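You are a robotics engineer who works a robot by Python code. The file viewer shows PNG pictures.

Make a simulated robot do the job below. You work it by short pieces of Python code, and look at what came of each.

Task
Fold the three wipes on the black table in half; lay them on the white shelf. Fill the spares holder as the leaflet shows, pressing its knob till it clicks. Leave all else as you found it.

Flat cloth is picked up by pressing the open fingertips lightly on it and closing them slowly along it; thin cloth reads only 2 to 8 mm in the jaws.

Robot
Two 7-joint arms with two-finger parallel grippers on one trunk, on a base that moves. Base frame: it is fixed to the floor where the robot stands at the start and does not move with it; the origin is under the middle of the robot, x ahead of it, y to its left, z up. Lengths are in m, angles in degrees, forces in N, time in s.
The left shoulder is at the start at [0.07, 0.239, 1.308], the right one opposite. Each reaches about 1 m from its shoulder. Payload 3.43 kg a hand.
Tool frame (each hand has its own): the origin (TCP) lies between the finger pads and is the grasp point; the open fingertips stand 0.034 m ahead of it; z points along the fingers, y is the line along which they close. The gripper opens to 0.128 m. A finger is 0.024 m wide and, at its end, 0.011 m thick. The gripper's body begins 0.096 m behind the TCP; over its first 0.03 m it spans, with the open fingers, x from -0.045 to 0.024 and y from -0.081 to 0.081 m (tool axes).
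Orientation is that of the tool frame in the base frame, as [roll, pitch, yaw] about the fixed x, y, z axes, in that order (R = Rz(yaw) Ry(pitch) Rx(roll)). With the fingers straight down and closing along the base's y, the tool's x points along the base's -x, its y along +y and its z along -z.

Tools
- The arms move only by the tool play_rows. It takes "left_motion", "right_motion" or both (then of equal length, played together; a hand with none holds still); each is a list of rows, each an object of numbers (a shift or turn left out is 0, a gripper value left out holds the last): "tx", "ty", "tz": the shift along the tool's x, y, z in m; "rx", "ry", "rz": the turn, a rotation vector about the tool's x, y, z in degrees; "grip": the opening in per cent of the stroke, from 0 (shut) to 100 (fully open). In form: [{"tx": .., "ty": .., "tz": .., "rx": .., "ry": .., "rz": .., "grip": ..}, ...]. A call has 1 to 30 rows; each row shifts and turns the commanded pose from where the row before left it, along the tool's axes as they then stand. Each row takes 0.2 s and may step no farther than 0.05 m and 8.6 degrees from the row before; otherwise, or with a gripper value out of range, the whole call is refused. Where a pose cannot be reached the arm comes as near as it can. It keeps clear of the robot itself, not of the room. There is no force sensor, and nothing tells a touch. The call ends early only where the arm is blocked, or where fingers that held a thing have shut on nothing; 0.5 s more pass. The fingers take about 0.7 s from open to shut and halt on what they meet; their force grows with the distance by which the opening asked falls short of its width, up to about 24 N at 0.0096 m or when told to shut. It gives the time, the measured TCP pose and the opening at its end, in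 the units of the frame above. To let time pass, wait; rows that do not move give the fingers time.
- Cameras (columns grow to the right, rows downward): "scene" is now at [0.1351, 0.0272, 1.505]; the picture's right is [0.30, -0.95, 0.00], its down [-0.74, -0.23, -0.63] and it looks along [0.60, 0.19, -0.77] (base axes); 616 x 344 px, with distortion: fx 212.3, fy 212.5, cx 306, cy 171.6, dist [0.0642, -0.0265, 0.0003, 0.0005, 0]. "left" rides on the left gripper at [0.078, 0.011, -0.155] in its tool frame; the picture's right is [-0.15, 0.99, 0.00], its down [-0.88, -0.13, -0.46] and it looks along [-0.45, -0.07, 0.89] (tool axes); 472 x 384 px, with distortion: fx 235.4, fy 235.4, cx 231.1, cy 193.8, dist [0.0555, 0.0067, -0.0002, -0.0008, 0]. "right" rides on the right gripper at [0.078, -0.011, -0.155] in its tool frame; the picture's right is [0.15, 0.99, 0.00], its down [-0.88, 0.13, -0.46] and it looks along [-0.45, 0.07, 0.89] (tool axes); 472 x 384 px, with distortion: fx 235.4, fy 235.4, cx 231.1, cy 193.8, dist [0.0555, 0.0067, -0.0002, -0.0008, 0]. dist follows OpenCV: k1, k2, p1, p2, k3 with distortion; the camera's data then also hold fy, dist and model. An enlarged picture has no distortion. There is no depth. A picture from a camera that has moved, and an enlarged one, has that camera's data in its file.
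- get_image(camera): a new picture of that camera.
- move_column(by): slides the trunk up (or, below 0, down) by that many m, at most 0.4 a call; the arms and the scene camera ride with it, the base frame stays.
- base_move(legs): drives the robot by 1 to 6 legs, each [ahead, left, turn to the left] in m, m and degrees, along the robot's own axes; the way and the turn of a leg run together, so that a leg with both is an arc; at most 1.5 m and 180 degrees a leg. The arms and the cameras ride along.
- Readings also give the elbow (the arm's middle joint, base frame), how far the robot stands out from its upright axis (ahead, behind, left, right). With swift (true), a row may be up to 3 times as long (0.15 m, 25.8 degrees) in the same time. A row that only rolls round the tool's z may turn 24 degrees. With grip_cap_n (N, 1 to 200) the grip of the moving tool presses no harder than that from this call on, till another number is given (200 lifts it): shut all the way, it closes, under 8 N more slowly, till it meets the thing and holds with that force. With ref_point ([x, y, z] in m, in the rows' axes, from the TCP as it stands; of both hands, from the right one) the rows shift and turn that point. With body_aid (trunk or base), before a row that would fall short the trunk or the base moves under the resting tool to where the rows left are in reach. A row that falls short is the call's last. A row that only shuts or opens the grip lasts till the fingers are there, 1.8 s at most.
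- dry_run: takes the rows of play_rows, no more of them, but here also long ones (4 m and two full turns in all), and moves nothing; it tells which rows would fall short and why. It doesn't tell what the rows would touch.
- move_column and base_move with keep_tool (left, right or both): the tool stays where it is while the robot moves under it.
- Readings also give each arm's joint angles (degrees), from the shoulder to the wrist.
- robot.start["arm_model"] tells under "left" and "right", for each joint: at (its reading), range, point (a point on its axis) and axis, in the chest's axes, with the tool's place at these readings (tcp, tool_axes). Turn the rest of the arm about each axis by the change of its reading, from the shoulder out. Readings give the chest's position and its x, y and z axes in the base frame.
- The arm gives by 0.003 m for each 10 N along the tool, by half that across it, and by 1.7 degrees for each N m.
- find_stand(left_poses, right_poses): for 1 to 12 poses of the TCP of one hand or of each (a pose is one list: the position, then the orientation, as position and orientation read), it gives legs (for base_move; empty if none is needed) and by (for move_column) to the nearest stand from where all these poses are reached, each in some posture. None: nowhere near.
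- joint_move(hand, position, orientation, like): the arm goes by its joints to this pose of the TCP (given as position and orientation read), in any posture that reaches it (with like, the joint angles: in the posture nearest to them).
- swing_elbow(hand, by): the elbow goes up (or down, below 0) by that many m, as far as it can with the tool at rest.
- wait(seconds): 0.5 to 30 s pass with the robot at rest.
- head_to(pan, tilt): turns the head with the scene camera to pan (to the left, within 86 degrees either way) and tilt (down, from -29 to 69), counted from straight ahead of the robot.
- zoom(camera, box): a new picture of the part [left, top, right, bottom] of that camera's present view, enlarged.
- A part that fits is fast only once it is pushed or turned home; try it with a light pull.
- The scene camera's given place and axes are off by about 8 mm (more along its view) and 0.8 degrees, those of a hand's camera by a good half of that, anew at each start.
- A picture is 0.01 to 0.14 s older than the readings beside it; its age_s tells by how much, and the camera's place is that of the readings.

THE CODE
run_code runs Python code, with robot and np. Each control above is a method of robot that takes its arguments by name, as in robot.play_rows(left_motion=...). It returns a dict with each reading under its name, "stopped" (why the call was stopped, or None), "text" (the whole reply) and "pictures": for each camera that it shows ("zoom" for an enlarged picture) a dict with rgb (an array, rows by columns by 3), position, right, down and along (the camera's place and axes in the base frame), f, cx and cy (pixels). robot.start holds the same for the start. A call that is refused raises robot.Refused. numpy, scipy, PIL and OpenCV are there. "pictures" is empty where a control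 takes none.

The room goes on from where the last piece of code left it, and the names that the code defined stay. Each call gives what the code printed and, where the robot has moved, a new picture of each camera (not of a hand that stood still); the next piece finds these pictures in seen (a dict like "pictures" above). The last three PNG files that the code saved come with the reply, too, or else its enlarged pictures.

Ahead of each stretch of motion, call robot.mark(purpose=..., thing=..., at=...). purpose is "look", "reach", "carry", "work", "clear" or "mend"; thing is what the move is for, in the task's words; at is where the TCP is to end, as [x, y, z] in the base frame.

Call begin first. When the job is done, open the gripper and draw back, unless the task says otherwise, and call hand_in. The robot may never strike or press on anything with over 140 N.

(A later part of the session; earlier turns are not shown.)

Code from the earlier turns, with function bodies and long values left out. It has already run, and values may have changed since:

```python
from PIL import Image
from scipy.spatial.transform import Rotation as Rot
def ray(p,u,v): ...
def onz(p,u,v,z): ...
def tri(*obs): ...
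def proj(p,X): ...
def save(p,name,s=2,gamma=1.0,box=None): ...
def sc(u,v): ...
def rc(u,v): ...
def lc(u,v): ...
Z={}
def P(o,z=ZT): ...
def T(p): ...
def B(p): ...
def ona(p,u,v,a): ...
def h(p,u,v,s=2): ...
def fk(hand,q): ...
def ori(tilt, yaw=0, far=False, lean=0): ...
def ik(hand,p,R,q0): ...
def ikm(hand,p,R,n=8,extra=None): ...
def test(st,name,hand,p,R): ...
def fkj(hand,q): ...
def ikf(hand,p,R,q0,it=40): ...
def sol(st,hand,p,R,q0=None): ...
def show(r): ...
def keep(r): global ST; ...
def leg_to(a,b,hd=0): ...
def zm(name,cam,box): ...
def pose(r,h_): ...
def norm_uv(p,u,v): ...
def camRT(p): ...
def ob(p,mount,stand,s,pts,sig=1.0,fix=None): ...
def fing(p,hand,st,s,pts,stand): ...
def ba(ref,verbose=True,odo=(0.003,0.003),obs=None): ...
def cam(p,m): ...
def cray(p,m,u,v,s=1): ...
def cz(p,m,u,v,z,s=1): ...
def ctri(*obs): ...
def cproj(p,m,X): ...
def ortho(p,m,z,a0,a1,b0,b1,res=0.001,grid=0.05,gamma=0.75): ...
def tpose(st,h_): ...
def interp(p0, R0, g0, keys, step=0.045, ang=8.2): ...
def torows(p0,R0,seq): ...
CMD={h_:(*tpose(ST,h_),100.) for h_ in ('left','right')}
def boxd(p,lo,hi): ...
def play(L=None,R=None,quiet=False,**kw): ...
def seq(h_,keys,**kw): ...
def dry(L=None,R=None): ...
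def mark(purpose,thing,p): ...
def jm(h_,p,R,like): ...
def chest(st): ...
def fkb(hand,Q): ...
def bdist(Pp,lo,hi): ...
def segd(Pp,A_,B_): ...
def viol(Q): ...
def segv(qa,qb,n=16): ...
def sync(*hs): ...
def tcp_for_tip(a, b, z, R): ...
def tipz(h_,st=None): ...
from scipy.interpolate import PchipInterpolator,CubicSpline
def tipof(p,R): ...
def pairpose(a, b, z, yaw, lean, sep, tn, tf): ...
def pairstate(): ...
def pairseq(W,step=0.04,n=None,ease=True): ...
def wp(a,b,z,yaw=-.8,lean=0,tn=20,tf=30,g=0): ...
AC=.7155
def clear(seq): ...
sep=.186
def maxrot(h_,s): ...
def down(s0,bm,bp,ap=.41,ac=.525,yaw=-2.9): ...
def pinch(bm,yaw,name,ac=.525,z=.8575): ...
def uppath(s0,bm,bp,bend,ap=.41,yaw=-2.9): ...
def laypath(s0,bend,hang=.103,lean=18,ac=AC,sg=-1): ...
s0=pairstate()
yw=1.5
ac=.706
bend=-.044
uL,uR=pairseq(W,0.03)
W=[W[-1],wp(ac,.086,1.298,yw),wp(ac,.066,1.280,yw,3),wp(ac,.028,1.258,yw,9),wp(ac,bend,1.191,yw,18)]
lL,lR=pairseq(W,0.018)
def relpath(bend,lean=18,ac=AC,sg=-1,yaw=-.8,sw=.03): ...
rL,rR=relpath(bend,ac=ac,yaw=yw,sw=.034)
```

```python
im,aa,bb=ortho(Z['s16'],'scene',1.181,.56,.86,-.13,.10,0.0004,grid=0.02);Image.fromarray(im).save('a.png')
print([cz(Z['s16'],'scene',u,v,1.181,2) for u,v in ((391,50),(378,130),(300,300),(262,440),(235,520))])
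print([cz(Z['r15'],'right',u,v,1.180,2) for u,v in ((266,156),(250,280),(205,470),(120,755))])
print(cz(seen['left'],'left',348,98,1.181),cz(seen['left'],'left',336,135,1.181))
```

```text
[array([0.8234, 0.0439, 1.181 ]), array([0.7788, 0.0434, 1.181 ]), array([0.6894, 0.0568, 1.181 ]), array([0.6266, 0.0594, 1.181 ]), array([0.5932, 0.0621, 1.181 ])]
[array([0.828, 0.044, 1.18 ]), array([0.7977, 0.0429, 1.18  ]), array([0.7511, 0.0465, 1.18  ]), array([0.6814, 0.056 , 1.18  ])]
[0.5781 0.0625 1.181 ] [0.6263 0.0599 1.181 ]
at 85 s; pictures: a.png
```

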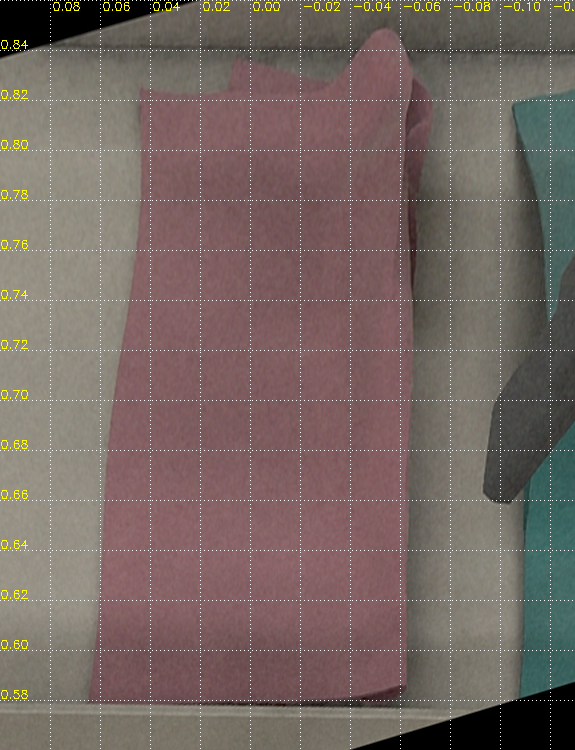

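```python
sync();s0=pairstate();s0[4]=10.8;print(s0)
ac=.713;bc=.0195;yw=-5.2
def leanR(sq,deg,yaw):
    out=[];u=np.array([np.cos(np.radians(yaw)),np.sin(np.radians(yaw)),0])
    for i,(p,R,g) in enumerate(sq):
        k=deg if np.isscalar(deg) else deg[i];R2=Rot.from_rotvec(u*np.radians(k)).as_matrix()@R;out.append((tipof(p,R)-R2@[0,0,.034],R2,g))
    return out
W=[s0,wp(.695,-.02,1.245,-2,4,g=40),wp(ac-.002,bc-.002,1.21,yw,0,g=40),wp(ac,bc,1.192,yw,0,g=40)]
aL,aR=pairseq(W,0.03);aR=leanR(aR,np.linspace(0,-2.5,len(aR)),yw);dry(aL,aR)
mark('mend','pink wipe',aR[-1][0]-[0,0,.012])
r=play(aL,aR);sync()
(pl,Rl),(pr,Rr)=pairpose(ac,bc,1.181,yw,0,sep,20,30);pr,Rr,_=leanR([(pairpose(ac,bc,1.1795,yw,0,sep,20,30)[1][0],Rr,40)],-2.5,yw)[0]
r=play(seq('left',[(pl+[0,0,.004],Rl,40,1),(pl,Rl,40,1)]),seq('right',[(pr+[0,0,.004],Rr,40,1),(pr,Rr,40,1)]));print(tipz('left'),tipz('right'))
save(zm('r17','right',[130,105,330,255]),'a.png',2,0.7)
save(zm('l17','left',[130,90,330,240]),'b.png',2,0.7)
```

```text
[ 0.67   -0.0911  1.2602  1.5922 10.8     0.1859 19.6779 29.6925 35.    ]
dry: every row is in reach
left at [0.6094 0.027  1.2286] err mm [ 0.5 -2.   0.5] deg [ 0.12  0.29 -0.07] w 0.0491 q [92.0, 12.6, -92.1, 101.8, -108.3, 85.9, -95.7] elb [0.48 0.37 1.46]
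right at [0.7898 0.0108 1.2259] err mm [ 1.  -3.1 -1.5] deg [-0.1  -0.02  0.  ] w 0.0517 q [91.1, 15.5, -94.5, 78.1, -117.8, 77.9, 71.8] elb [ 0.48 -0.25  1.46]
t 88.2 stopped None chest z 1.4504
left at [0.6083 0.0296 1.2176] err mm [-0.5  0.6  0.5] deg [-0.22 -0.38 -0.07] w 0.0489 q [91.1, 13.1, -92.8, 102.6, -110.2, 85.0, -94.9] elb [0.48 0.37 1.46]
right at [0.7893 0.0146 1.2178] err mm [0.5 0.7 2.9] deg [ 0.05 -0.34  0.  ] w 0.0515 q [90.3, 15.1, -94.8, 77.8, -118.6, 77.3, 72.4] elb [ 0.49 -0.25  1.45]
t 89.1 stopped None chest z 1.4505
[np.float64(1.1816), np.float64(1.1815)] [np.float64(1.1813), np.float64(1.1835)]
at 89 s; pictures: scene, right, left, a.png, b.png
```

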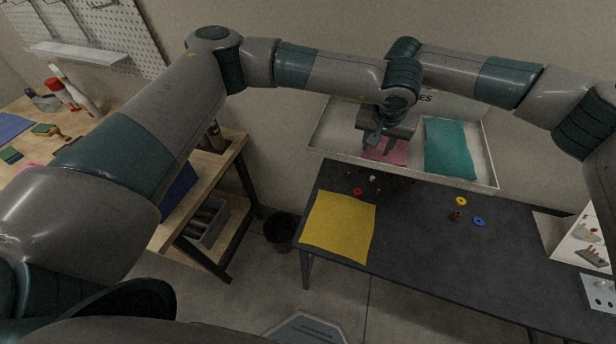

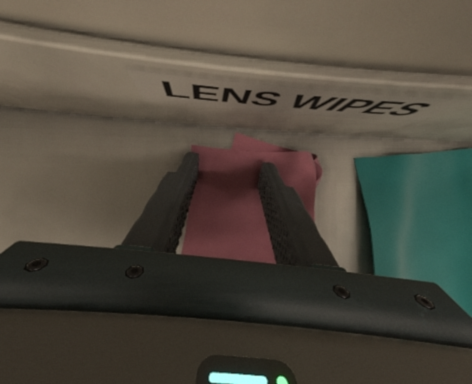

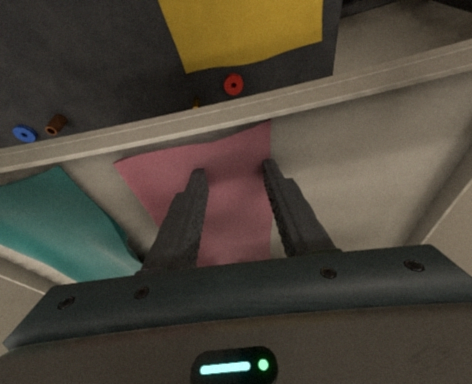

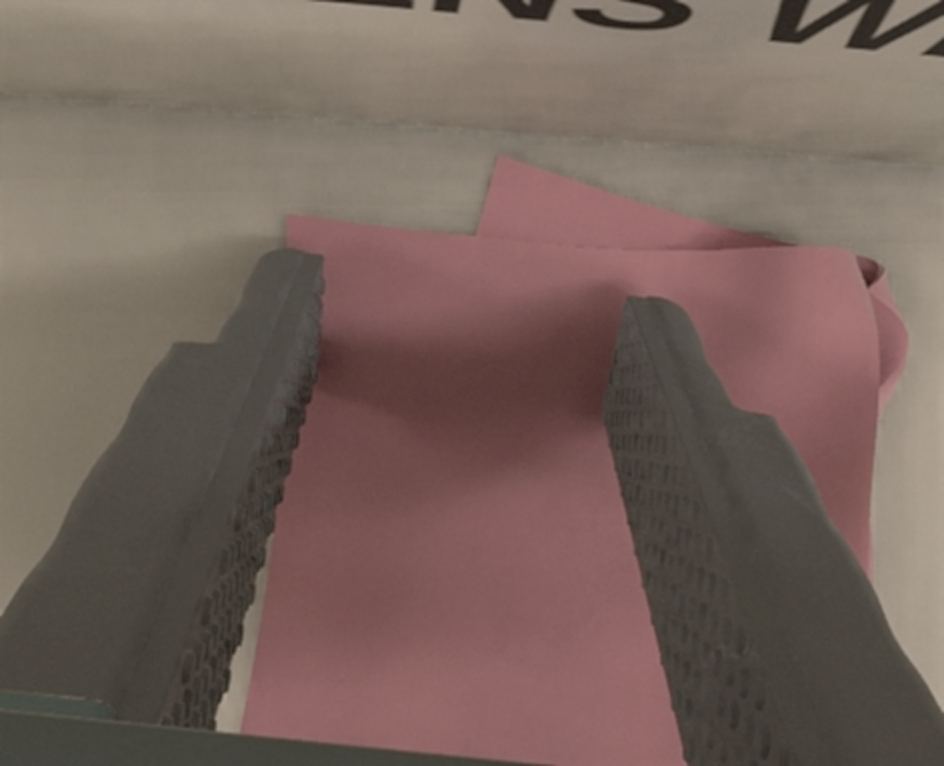

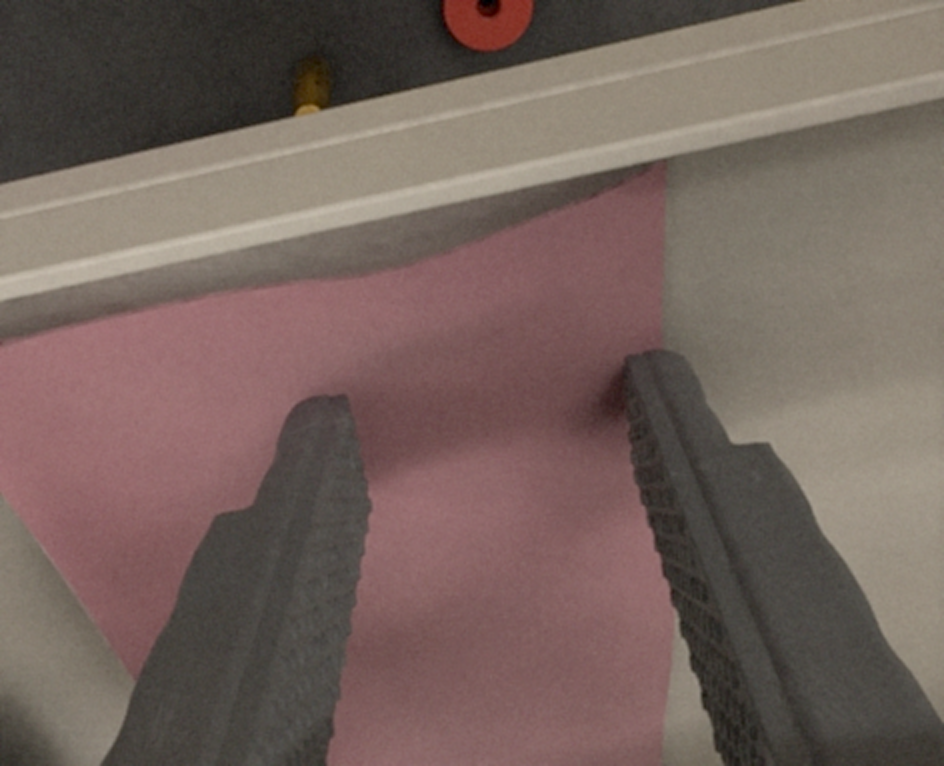

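```python
pl2=pl-[0,0,.0028]
pr2,Rr2,_=leanR([(*pairpose(ac,bc,1.1785,yw,0,sep,20,30)[1],40)],-4.5,yw)[0]
r=play(seq('left',[(pl2,Rl,40,1)]),seq('right',[(pr2,Rr2,40,1)]));print(tipz('left'),tipz('right'))
```

```text
left at [0.6082 0.0298 1.2174] err mm [-0.6  0.8  3.1] deg [-0.23 -0.48 -0.07] w 0.0489 q [91.0, 13.1, -92.9, 102.6, -110.3, 85.0, -94.9] elb [0.48 0.37 1.46]
right at [0.7889 0.0155 1.2184] err mm [0.  0.6 4.5] deg [ 0.66 -0.44 -0.1 ] w 0.0517 q [90.5, 14.4, -95.2, 77.2, -118.7, 78.2, 72.1] elb [ 0.49 -0.25  1.45]
t 89.7 stopped None chest z 1.4505
[np.float64(1.1814), np.float64(1.1813)] [np.float64(1.1814), np.float64(1.1848)]
at 90 s; pictures: scene
```

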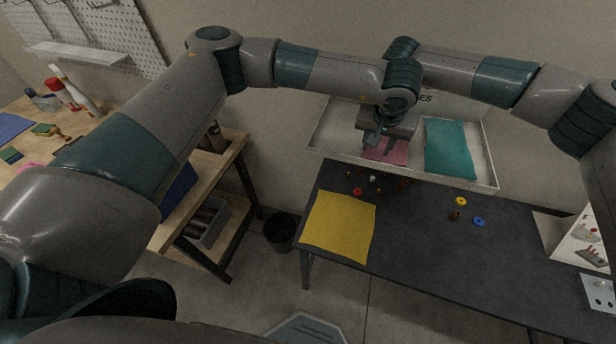

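```python
pl3=pairpose(ac,bc,1.1818,yw,0,sep,20,30)[0][0]
pr3,Rr3,_=leanR([(*pairpose(ac,bc-.001,1.1805,yw,0,sep,20,30)[1],40)],-1.0,yw)[0]
r=play(seq('left',[(pl3,Rl,40,1)]),seq('right',[(pr3,Rr3,40,1)]));print(tipz('left'),tipz('right'))
```

```text
left at [0.6075 0.0296 1.2177] err mm [-1.3  0.7 -0.2] deg [-0.33 -0.47 -0.1 ] w 0.0486 q [91.1, 13.2, -92.8, 103.0, -110.2, 85.0, -94.7] elb [0.48 0.37 1.46]
right at [0.7884 0.0124 1.2172] err mm [-0.3  0.3  1.3] deg [ 0.12 -0.12 -0.1 ] w 0.0507 q [89.9, 16.1, -94.0, 78.7, -118.5, 76.5, 72.8] elb [ 0.48 -0.26  1.45]
t 91.2 stopped None chest z 1.4504
[np.float64(1.1818), np.float64(1.1815)] [np.float64(1.1814), np.float64(1.1822)]
at 91 s; pictures: scene, right
```

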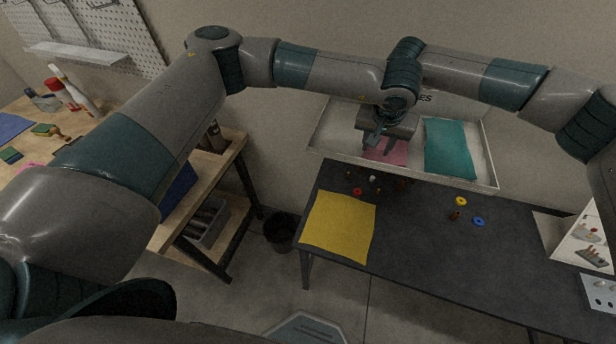

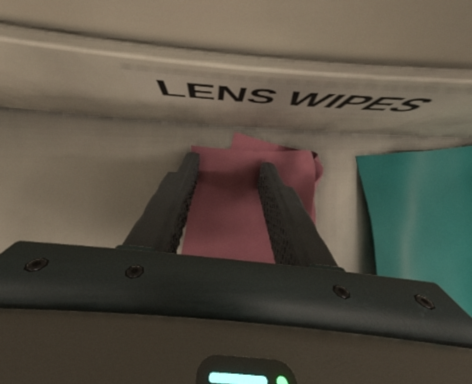

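```python
r=play(seq('left',[(None,None,14,6)]),seq('right',[(None,None,14,6)]));print(tipz('left'),tipz('right'))
save(zm('r18','right',[150,105,330,235]),'a.png',2,0.7)
save(zm('l18','left',[150,100,310,220]),'b.png',2,0.7)
save(zm('s18','scene',[350,120,430,175]),'c.png',2,0.7)
```

```text
left at [0.608  0.0299 1.218 ] err mm [-0.9  1.   0.1] deg [-0.21 -0.28 -0.17] w 0.0179 q [91.1, 13.1, -92.8, 102.7, -110.0, 85.1, -95.0] elb [0.48 0.37 1.46]
right at [0.7886 0.0128 1.2171] err mm [-0.1  0.7  1.2] deg [-0.15 -0.29 -0.05] w 0.0179 q [90.0, 16.0, -94.2, 78.7, -118.7, 76.6, 72.8] elb [ 0.48 -0.26  1.45]
t 103.4 stopped None chest z 1.4504
[np.float64(1.182), np.float64(1.1819)] [np.float64(1.1815), np.float64(1.1819)]
at 103 s; pictures: scene, right, left, a.png, b.png, c.png
```

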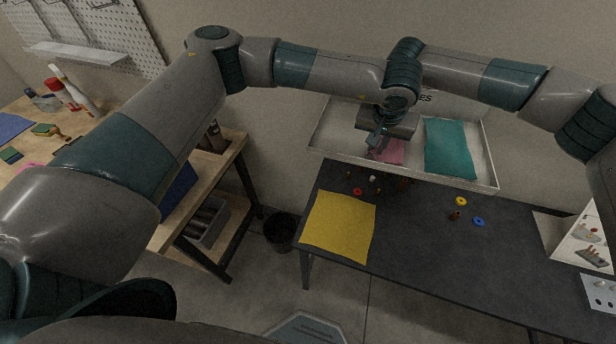

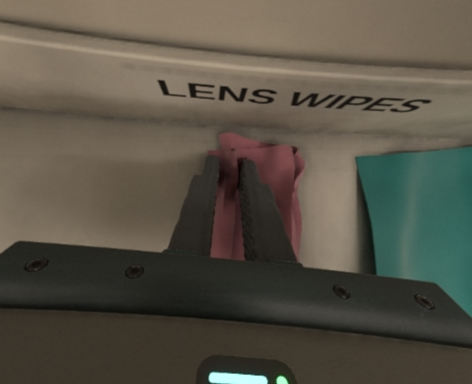

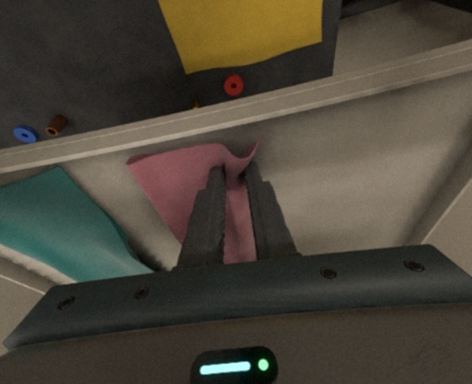

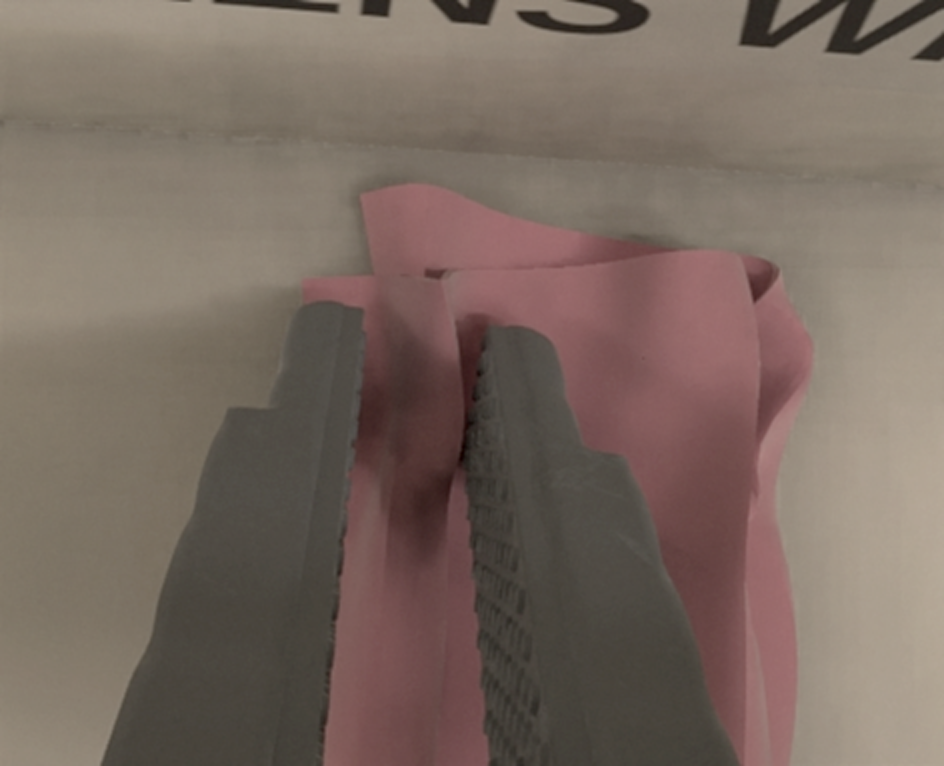

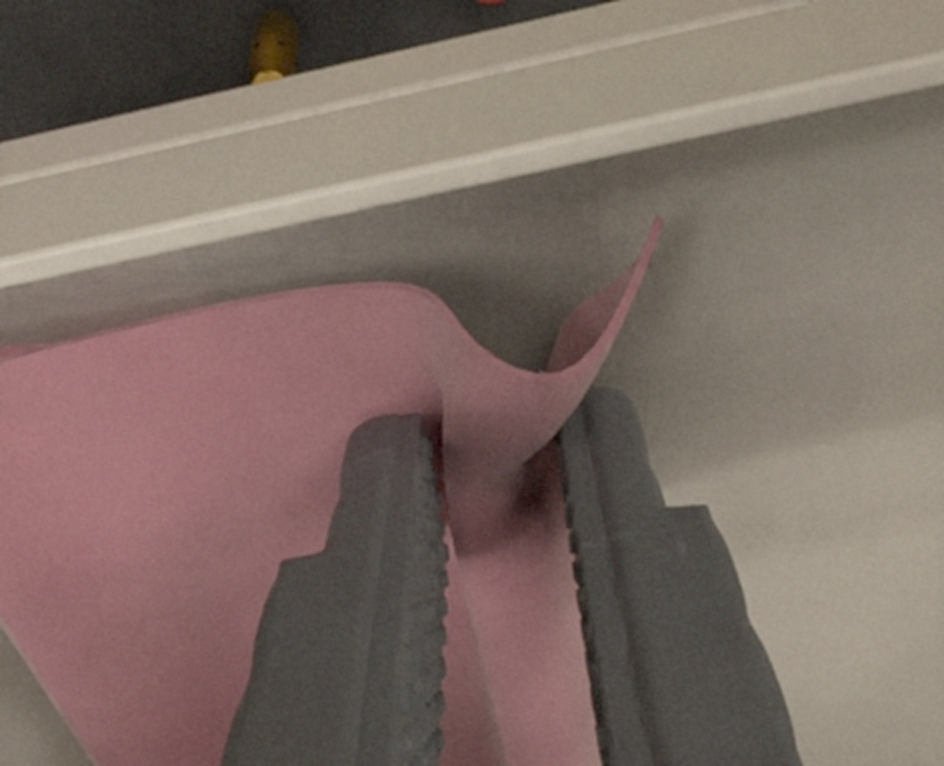

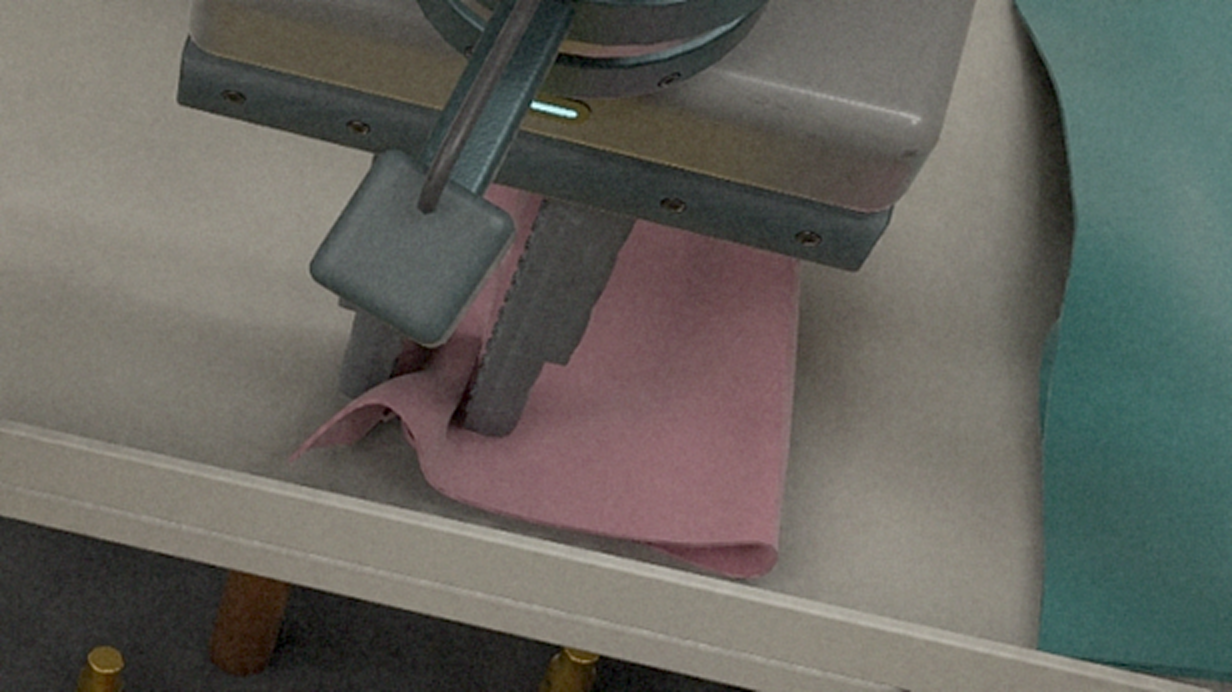

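```python
def farpose(a,b,z,lean,yaw,g,tilt=30):
    u=np.array([np.cos(np.radians(yaw)),np.sin(np.radians(yaw)),0]);R=Rot.from_rotvec(u*np.radians(lean)).as_matrix()@ori(tilt,yaw,True)
    return (np.array([a,b,z+.012*np.sin(np.radians(tilt))])-R@[0,0,.034],R,g)
tR=tipof(*CMD['right'][:2]);print(tR)
aF,bF=tR[0],tR[1]
sL=seq('left',[(pl3-[0,0,.0006],Rl,39,5),(pl3-[0,0,.0028],Rl,39,1)])
sR=seq('right',[(*farpose(aF,bF+.001,1.1805,-3.5,yw,14),1),(*farpose(aF-.001,bF+.0165,1.1812,-4,yw,40),5),(*farpose(aF-.015,bF+.0615,1.1812,-4,yw,40),6)])
dry(sL,sR)
mark('mend','pink wipe',sR[-1][0])
r=play(sL,sR);print(tipz('left'),tipz('right'))
save(zm('r19','right',[170,105,390,255]),'a.png',2,0.7)
save(zm('l19','left',[110,100,310,260]),'b.png',2,0.7)
```

```text
[0.8056 0.0101 1.1865]
dry: every row is in reach
left at [0.6082 0.0297 1.2171] err mm [-0.6  0.7  2. ] deg [-0.41 -0.36 -0.14] w 0.0499 q [91.0, 13.2, -92.8, 102.6, -110.1, 84.8, -95.1] elb [0.48 0.37 1.46]
right at [0.7739 0.0751 1.2186] err mm [-0. -0.  2.] deg [ 0.01 -0.08 -0.1 ] w 0.0512 q [90.3, 7.8, -94.7, 74.4, -118.8, 80.7, 75.1] elb [ 0.49 -0.2   1.45]
t 106.3 stopped None chest z 1.4504
[np.float64(1.1812), np.float64(1.1809)] [np.float64(1.1815), np.float64(1.185)]
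at 106 s; pictures: scene, right, left, a.png, b.png
```

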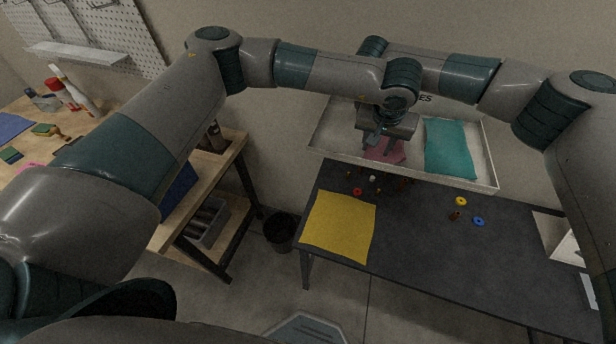

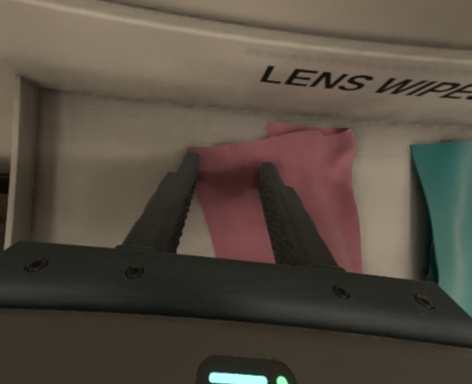

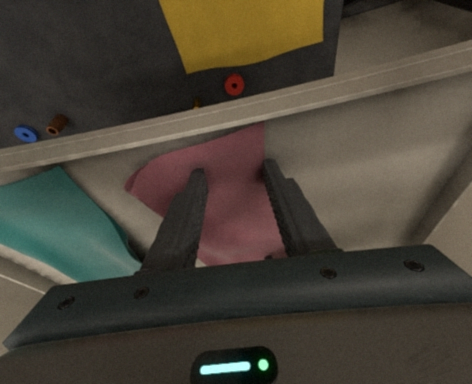

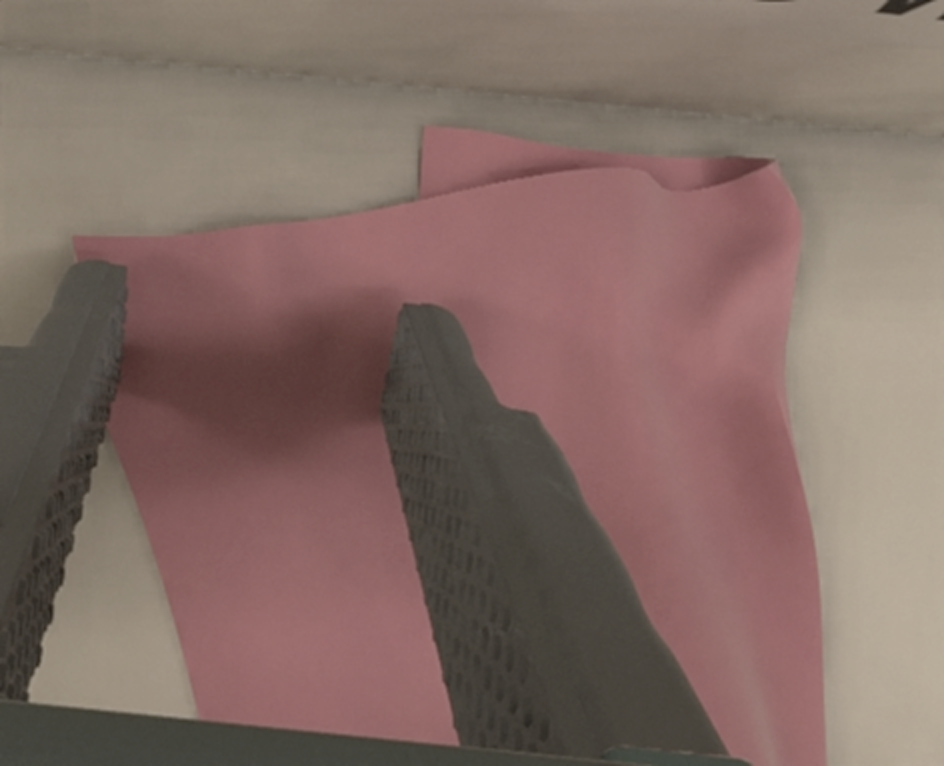

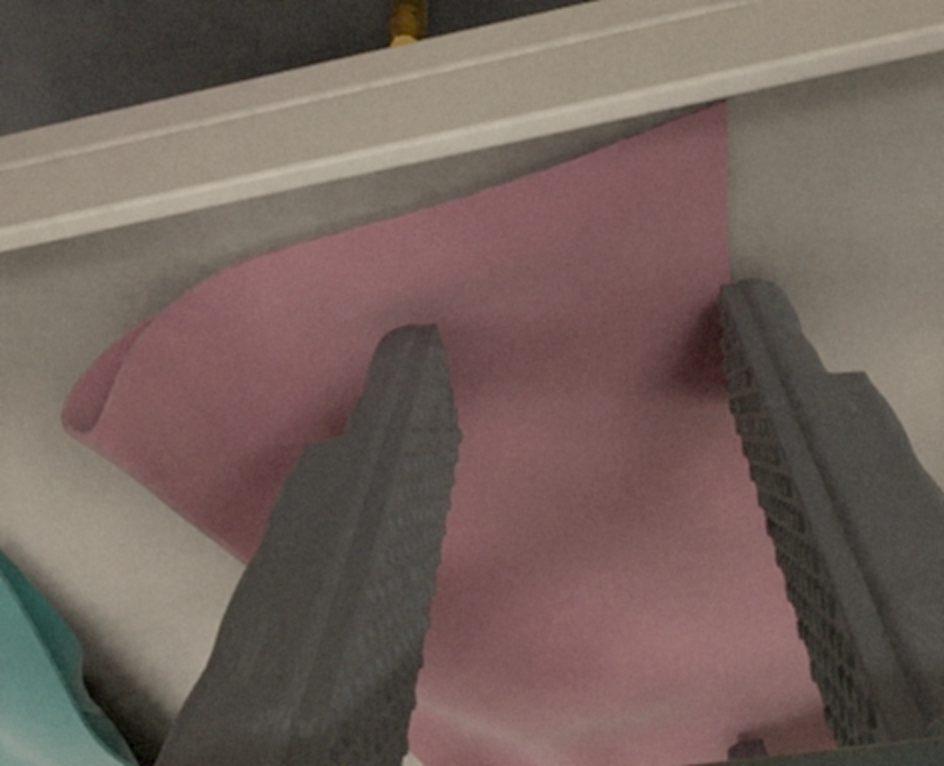

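```python
print([cz(Z['r19'],'right',u,v,1.1795,2) for u,v in ((425,126),(420,195),(777,160),(73,236),(820,700))])
print('near top corner',cz(Z['l19'],'left',727,99,1.181,2),cz(Z['l19'],'left',65,415,1.19,2))
p,R=tpose(ST,'right');print([p+R@[-.012,s*.0256,.034] for s in (-1,1)])
p,R=tpose(ST,'left');print([p+R@[.012,s*.025,.034] for s in (-1,1)])
save(zm('s19','scene',[345,105,435,175]),'c.png',2,0.7)
```

```text
[array([0.8381, 0.0358, 1.1795]), array([0.8236, 0.0366, 1.1795]), array([ 0.8365, -0.044 ,  1.1795]), array([0.8109, 0.1071, 1.1795]), array([ 0.719 , -0.0552,  1.1795])]
near top corner [0.5749 0.0607 1.181 ] [ 0.6024 -0.0637  1.19  ]
[array([0.7826, 0.0975, 1.1815]), array([0.7779, 0.0466, 1.185 ])]
[array([0.6065, 0.0045, 1.1812]), array([0.6112, 0.0543, 1.1809])]
at 106 s; pictures: c.png
```

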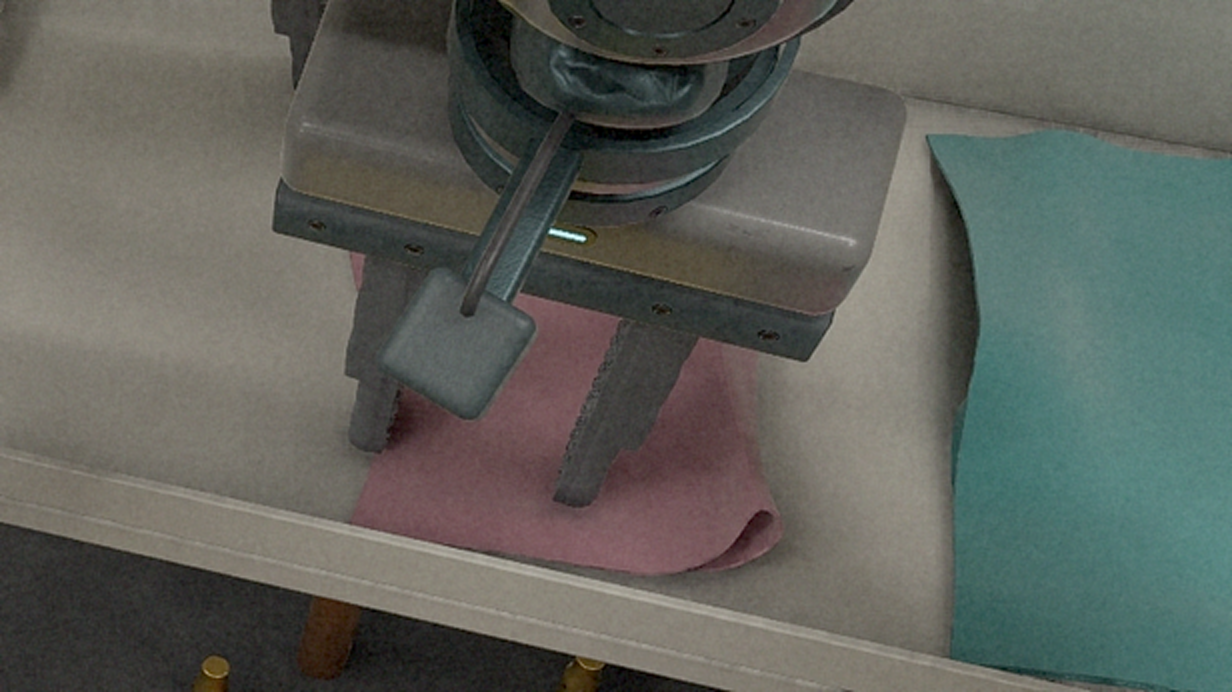

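```python
tR=tipof(*CMD['right'][:2]);aF,bF=tR[0],tR[1];print(tR)
sR=seq('right',[(*farpose(aF,bF+.0026,1.181,-2.5,yw,36),1),(*farpose(aF,bF+.0026,1.179,0,yw,36),1),(*farpose(aF-.002,bF+.0026-.022,1.179,0,yw,0),9),(None,None,0,1)])
pL=CMD['left'][0]
sL=seq('left',[(pL+[0,0,.0001],None,39,6),(pL+[-.003,0,.022],None,39,2),(pL+[-.04,0,.05],None,39,3)])
dry(sL,sR)
mark('mend','pink wipe',sR[-1][0])
r=play(sL,sR);print(tipz('left'),tipz('right'))
save(zm('r20','right',[150,105,370,255]),'a.png',2,0.7)
save(zm('l20','left',[110,100,330,260]),'b.png',2,0.7)
```

```text
[0.7906 0.0716 1.1872]
dry: every row is in reach
left at [0.5685 0.0301 1.2638] err mm [-0.4  1.1 -1.3] deg [-0.21 -0.28 -0.17] w 0.0499 q [94.9, 13.5, -89.9, 109.3, -105.6, 89.4, -89.9] elb [0.48 0.38 1.49]
right at [0.7715 0.0541 1.2167] err mm [-0.2  0.4  2.3] deg [ 0.33 -0.23  0.1 ] w 0.0057 q [89.4, 12.9, -93.3, 79.6, -119.5, 77.9, 76.6] elb [ 0.49 -0.23  1.44]
t 109.0 stopped None chest z 1.4504
[np.float64(1.2278), np.float64(1.2277)] [np.float64(1.1813), np.float64(1.1813)]
at 109 s; pictures: scene, right, left, a.png, b.png
```

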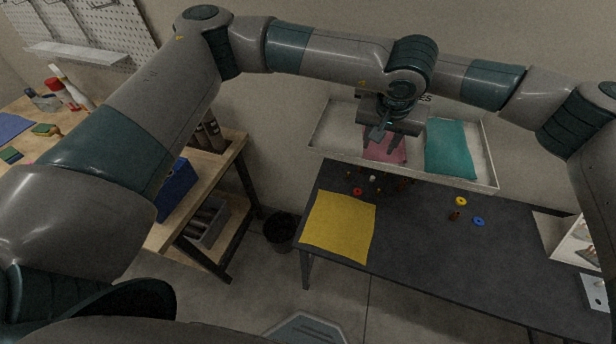

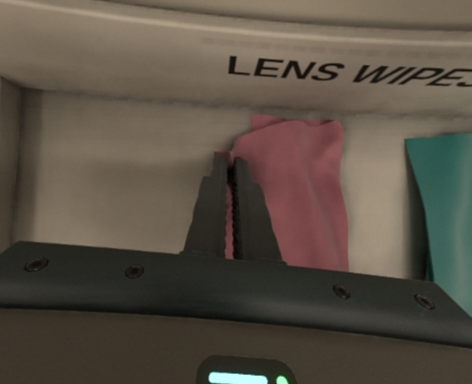

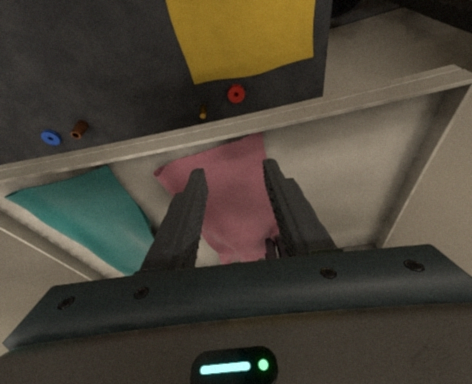

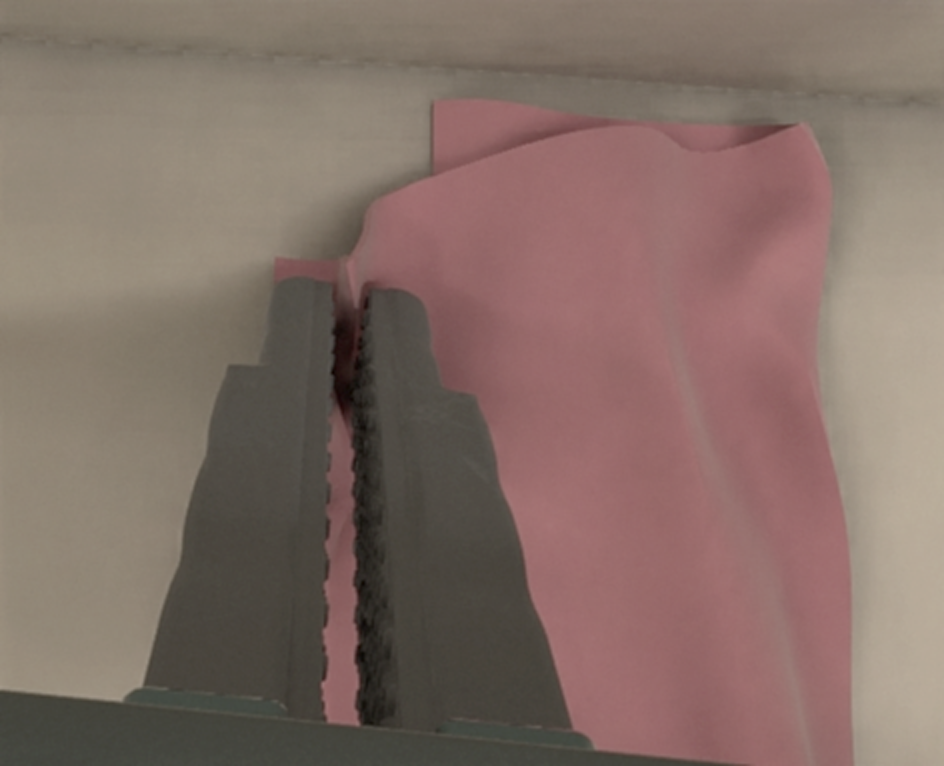

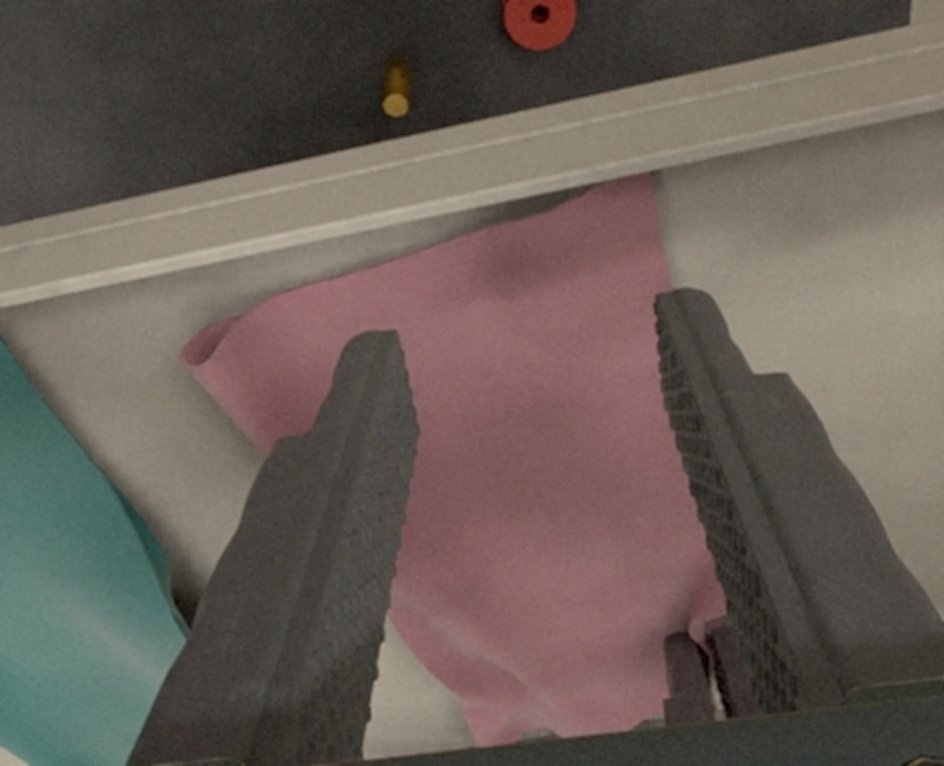

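```python
F=1.1813
K=np.array([[.7885,.052,F-.002],[.786,.040,F+.028],[.780,.005,F+.058],[.776,-.035,F+.070],[.779,-.058,F+.058],[.792,-.042,F+.032],[.803,-.017,F+.008]])
d=np.r_[0,np.cumsum(np.linalg.norm(np.diff(K,axis=0),axis=1))];f=PchipInterpolator(d,K)
sR=[farpose(*f(s),0,yw,0) for s in np.linspace(0,d[-1],14)[1:]]
dry(None,sR)
mark('mend','pink wipe',sR[-1][0])
r=play(None,sR);print(tipz('right'))
save(zm('r21','right',[130,105,350,255]),'a.png',2,0.7)
save(zm('l21','left',[110,100,330,270]),'b.png',2,0.7)
```

```text
dry: every row is in reach
right at [ 0.7861 -0.016   1.2252] err mm [ 0.1 -0.5  0.5] deg [-0.27 -0.08  0.15] w 0.0026 q [90.4, 20.1, -93.0, 81.9, -118.0, 76.6, 71.6] elb [ 0.48 -0.29  1.45]
t 112.3 stopped None chest z 1.4481
[np.float64(1.1898), np.float64(1.1898)]
at 112 s; pictures: scene, right, a.png, b.png
```

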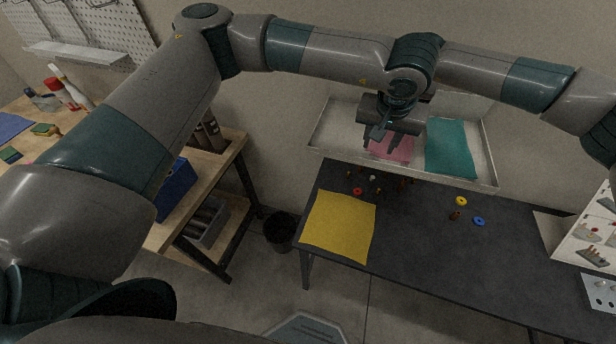

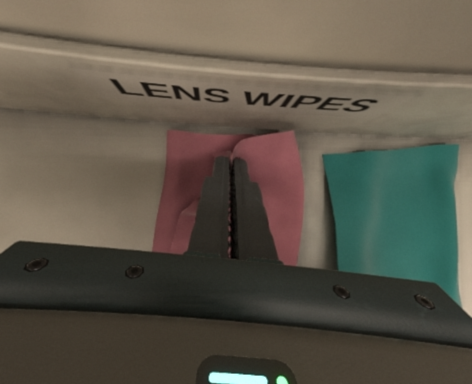

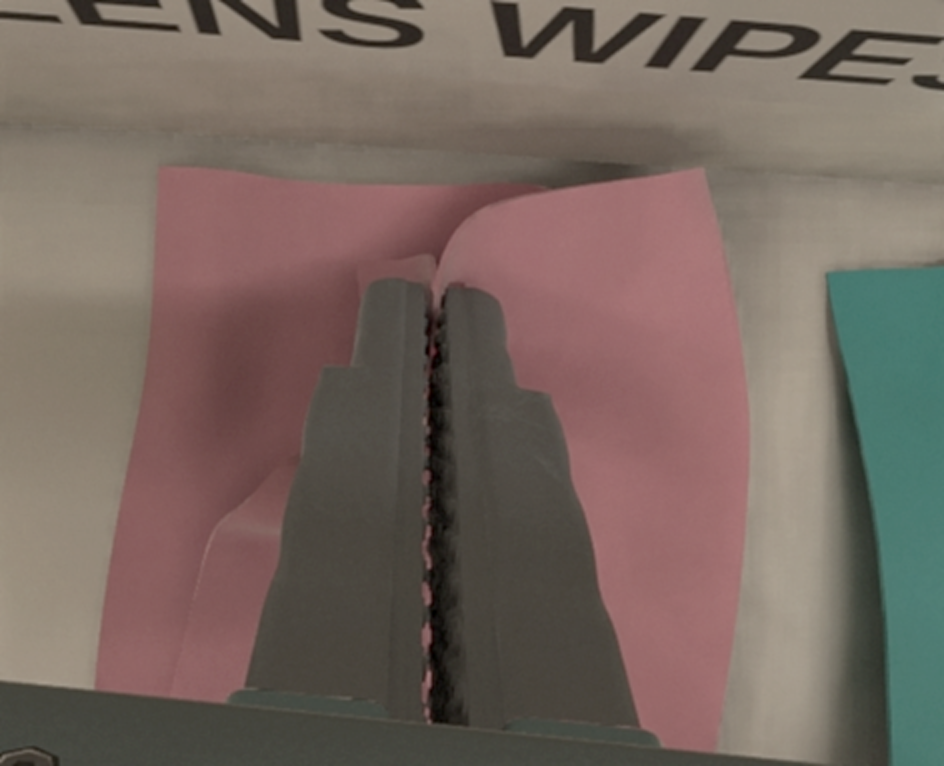

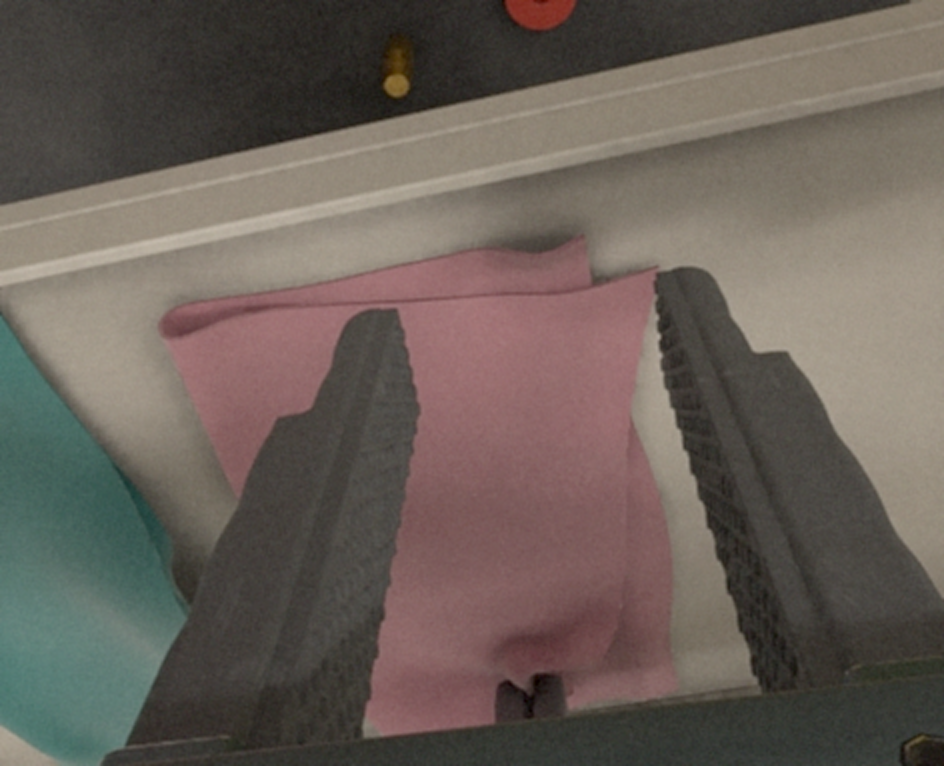

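```python
print([cz(Z['r21'],'right',u,v,1.1795,2) for u,v in ((160,167),(703,169),(748,430),(100,690),(175,690))])
print([cz(Z['l21'],'left',u,v,1.181,2) for u,v in ((583,237),(659,267),(165,325))])
sR=seq('right',[(*farpose(.800,-.013,F+.0035,0,yw,0),1),(*farpose(.802,.0105,F+.003,0,yw,38),8),(*farpose(.802,.016,F+.003,0,yw,38),1),(*farpose(.795,.018,F+.035,0,yw,38),2),(*farpose(.765,.02,F+.075,0,yw,40),2)])
mark('mend','pink wipe',sR[-1][0])
r=play(None,sR);print(tipz('right'))
save(zm('r22','right',[130,85,350,255]),'a.png',2,0.7)
save(zm('l22','left',[110,100,330,270]),'b.png',2,0.7)
```

```text
[array([0.8389, 0.037 , 1.1795]), array([ 0.8446, -0.0778,  1.1795]), array([ 0.7886, -0.0887,  1.1795]), array([0.7317, 0.0447, 1.1795]), array([0.7319, 0.0299, 1.1795])]
[array([0.5953, 0.0407, 1.181 ]), array([0.6095, 0.0575, 1.181 ]), array([ 0.5948, -0.0687,  1.181 ])]
right at [0.7485 0.0211 1.2929] err mm [ 0.4 -0.5  1.2] deg [-0.16  0.12  0.1 ] w 0.0515 q [96.0, 18.1, -91.0, 87.4, -113.6, 83.6, 76.4] elb [ 0.48 -0.27  1.49]
t 116.1 stopped None chest z 1.4477
[np.float64(1.2574), np.float64(1.2575)]
at 116 s; pictures: scene, right, a.png, b.png
```

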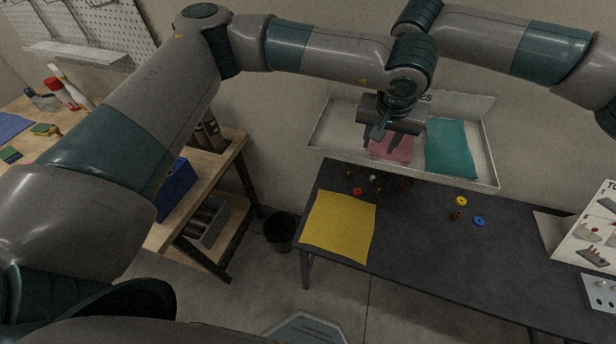

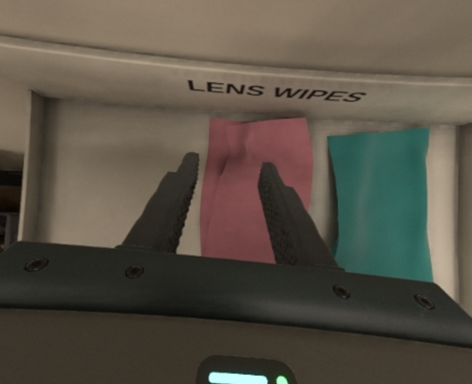

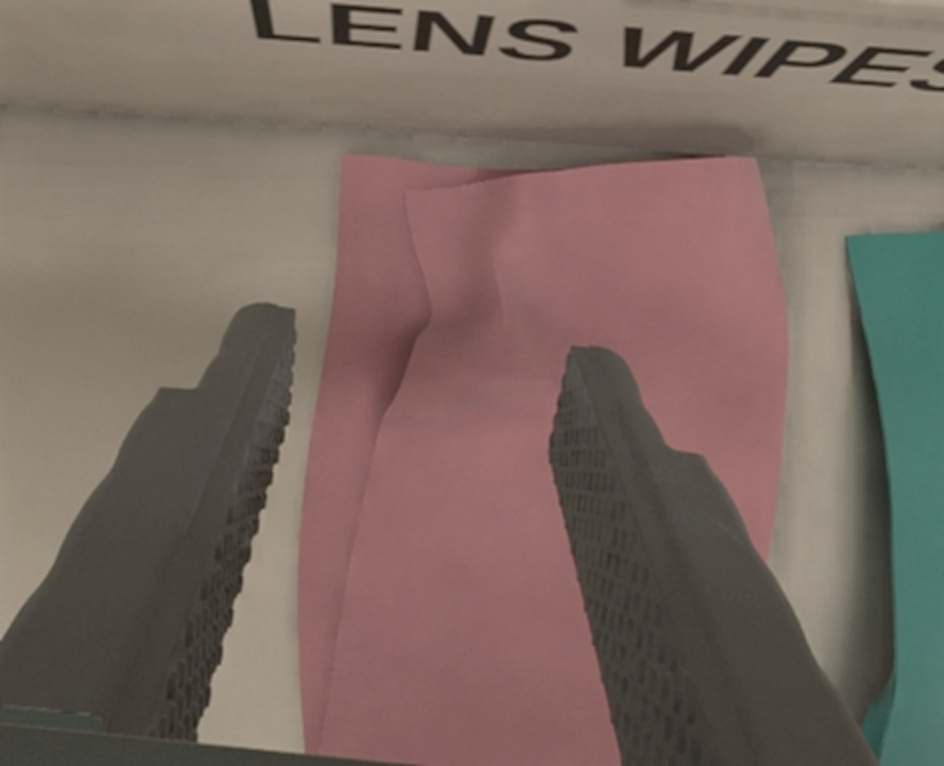

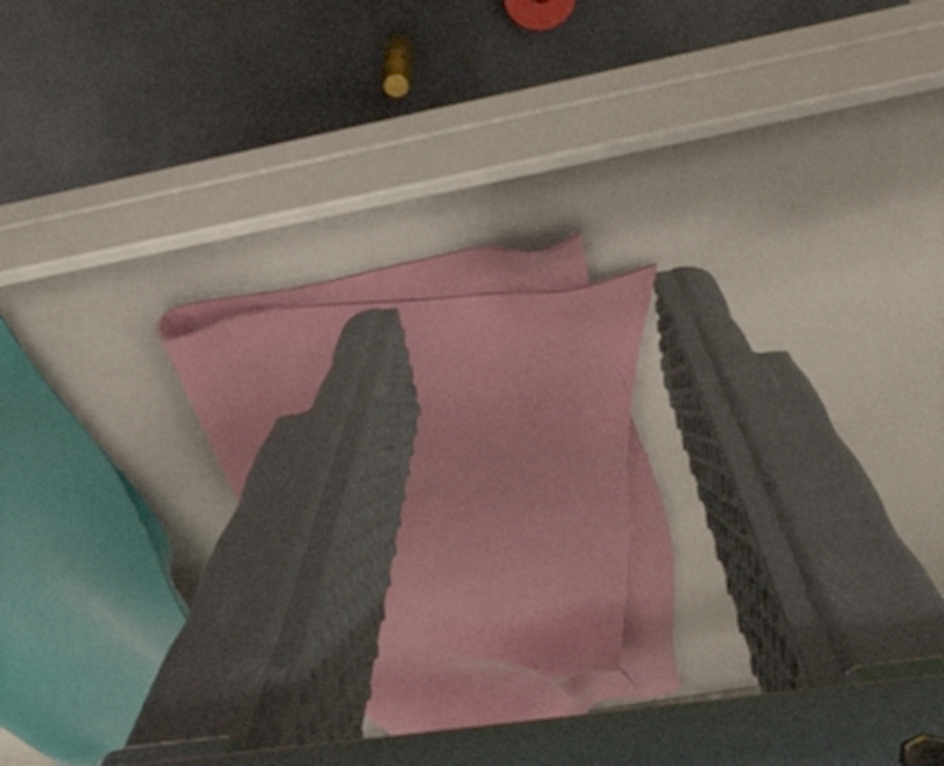

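```python
print('far corners',cz(Z['r22'],'right',343,155,1.179,2),cz(Z['r22'],'right',405,191,1.182,2))
sync();s0=pairstate();print(s0);sep=.186
G=33
def down(s0,bm,bp,ap=.41,ac=.525,yaw=-2.9,g=40):
    return [s0,wp(.56,(bp+s0[1])/2,1.255,yaw,0,g=g),wp(ap+.025,bp,1.235,yaw,g=g),wp(ap,bp,1.15,yaw,g=g),wp(ap,(bp+bm)/2,1.02,yaw,g=g),wp(ap+.008,bm,.925,yaw,g=g),wp(.46,bm,.888,yaw,g=g),wp(ac-.010,bm,.875,yaw,g=g),wp(ac,bm,.867,yaw,g=g)]
dL,dR=pairseq(down(s0,.0785,.02,ac=.533,yaw=-2.8,g=G),0.04);print(len(dL),clear(dL),clear(dR));dry(dL,dR)
```

```text
far corners [0.8391 0.0385 1.179 ] [0.829  0.0211 1.182 ]
[ 0.6729  0.0241  1.2425 -2.8433 -0.      0.1851 20.0901 29.7544 39.    ]
19 (0.046, 'f1', 0) (0.027, 'cam', 16)
dry: every row is in reach
at 116 s; pictures: scene
```

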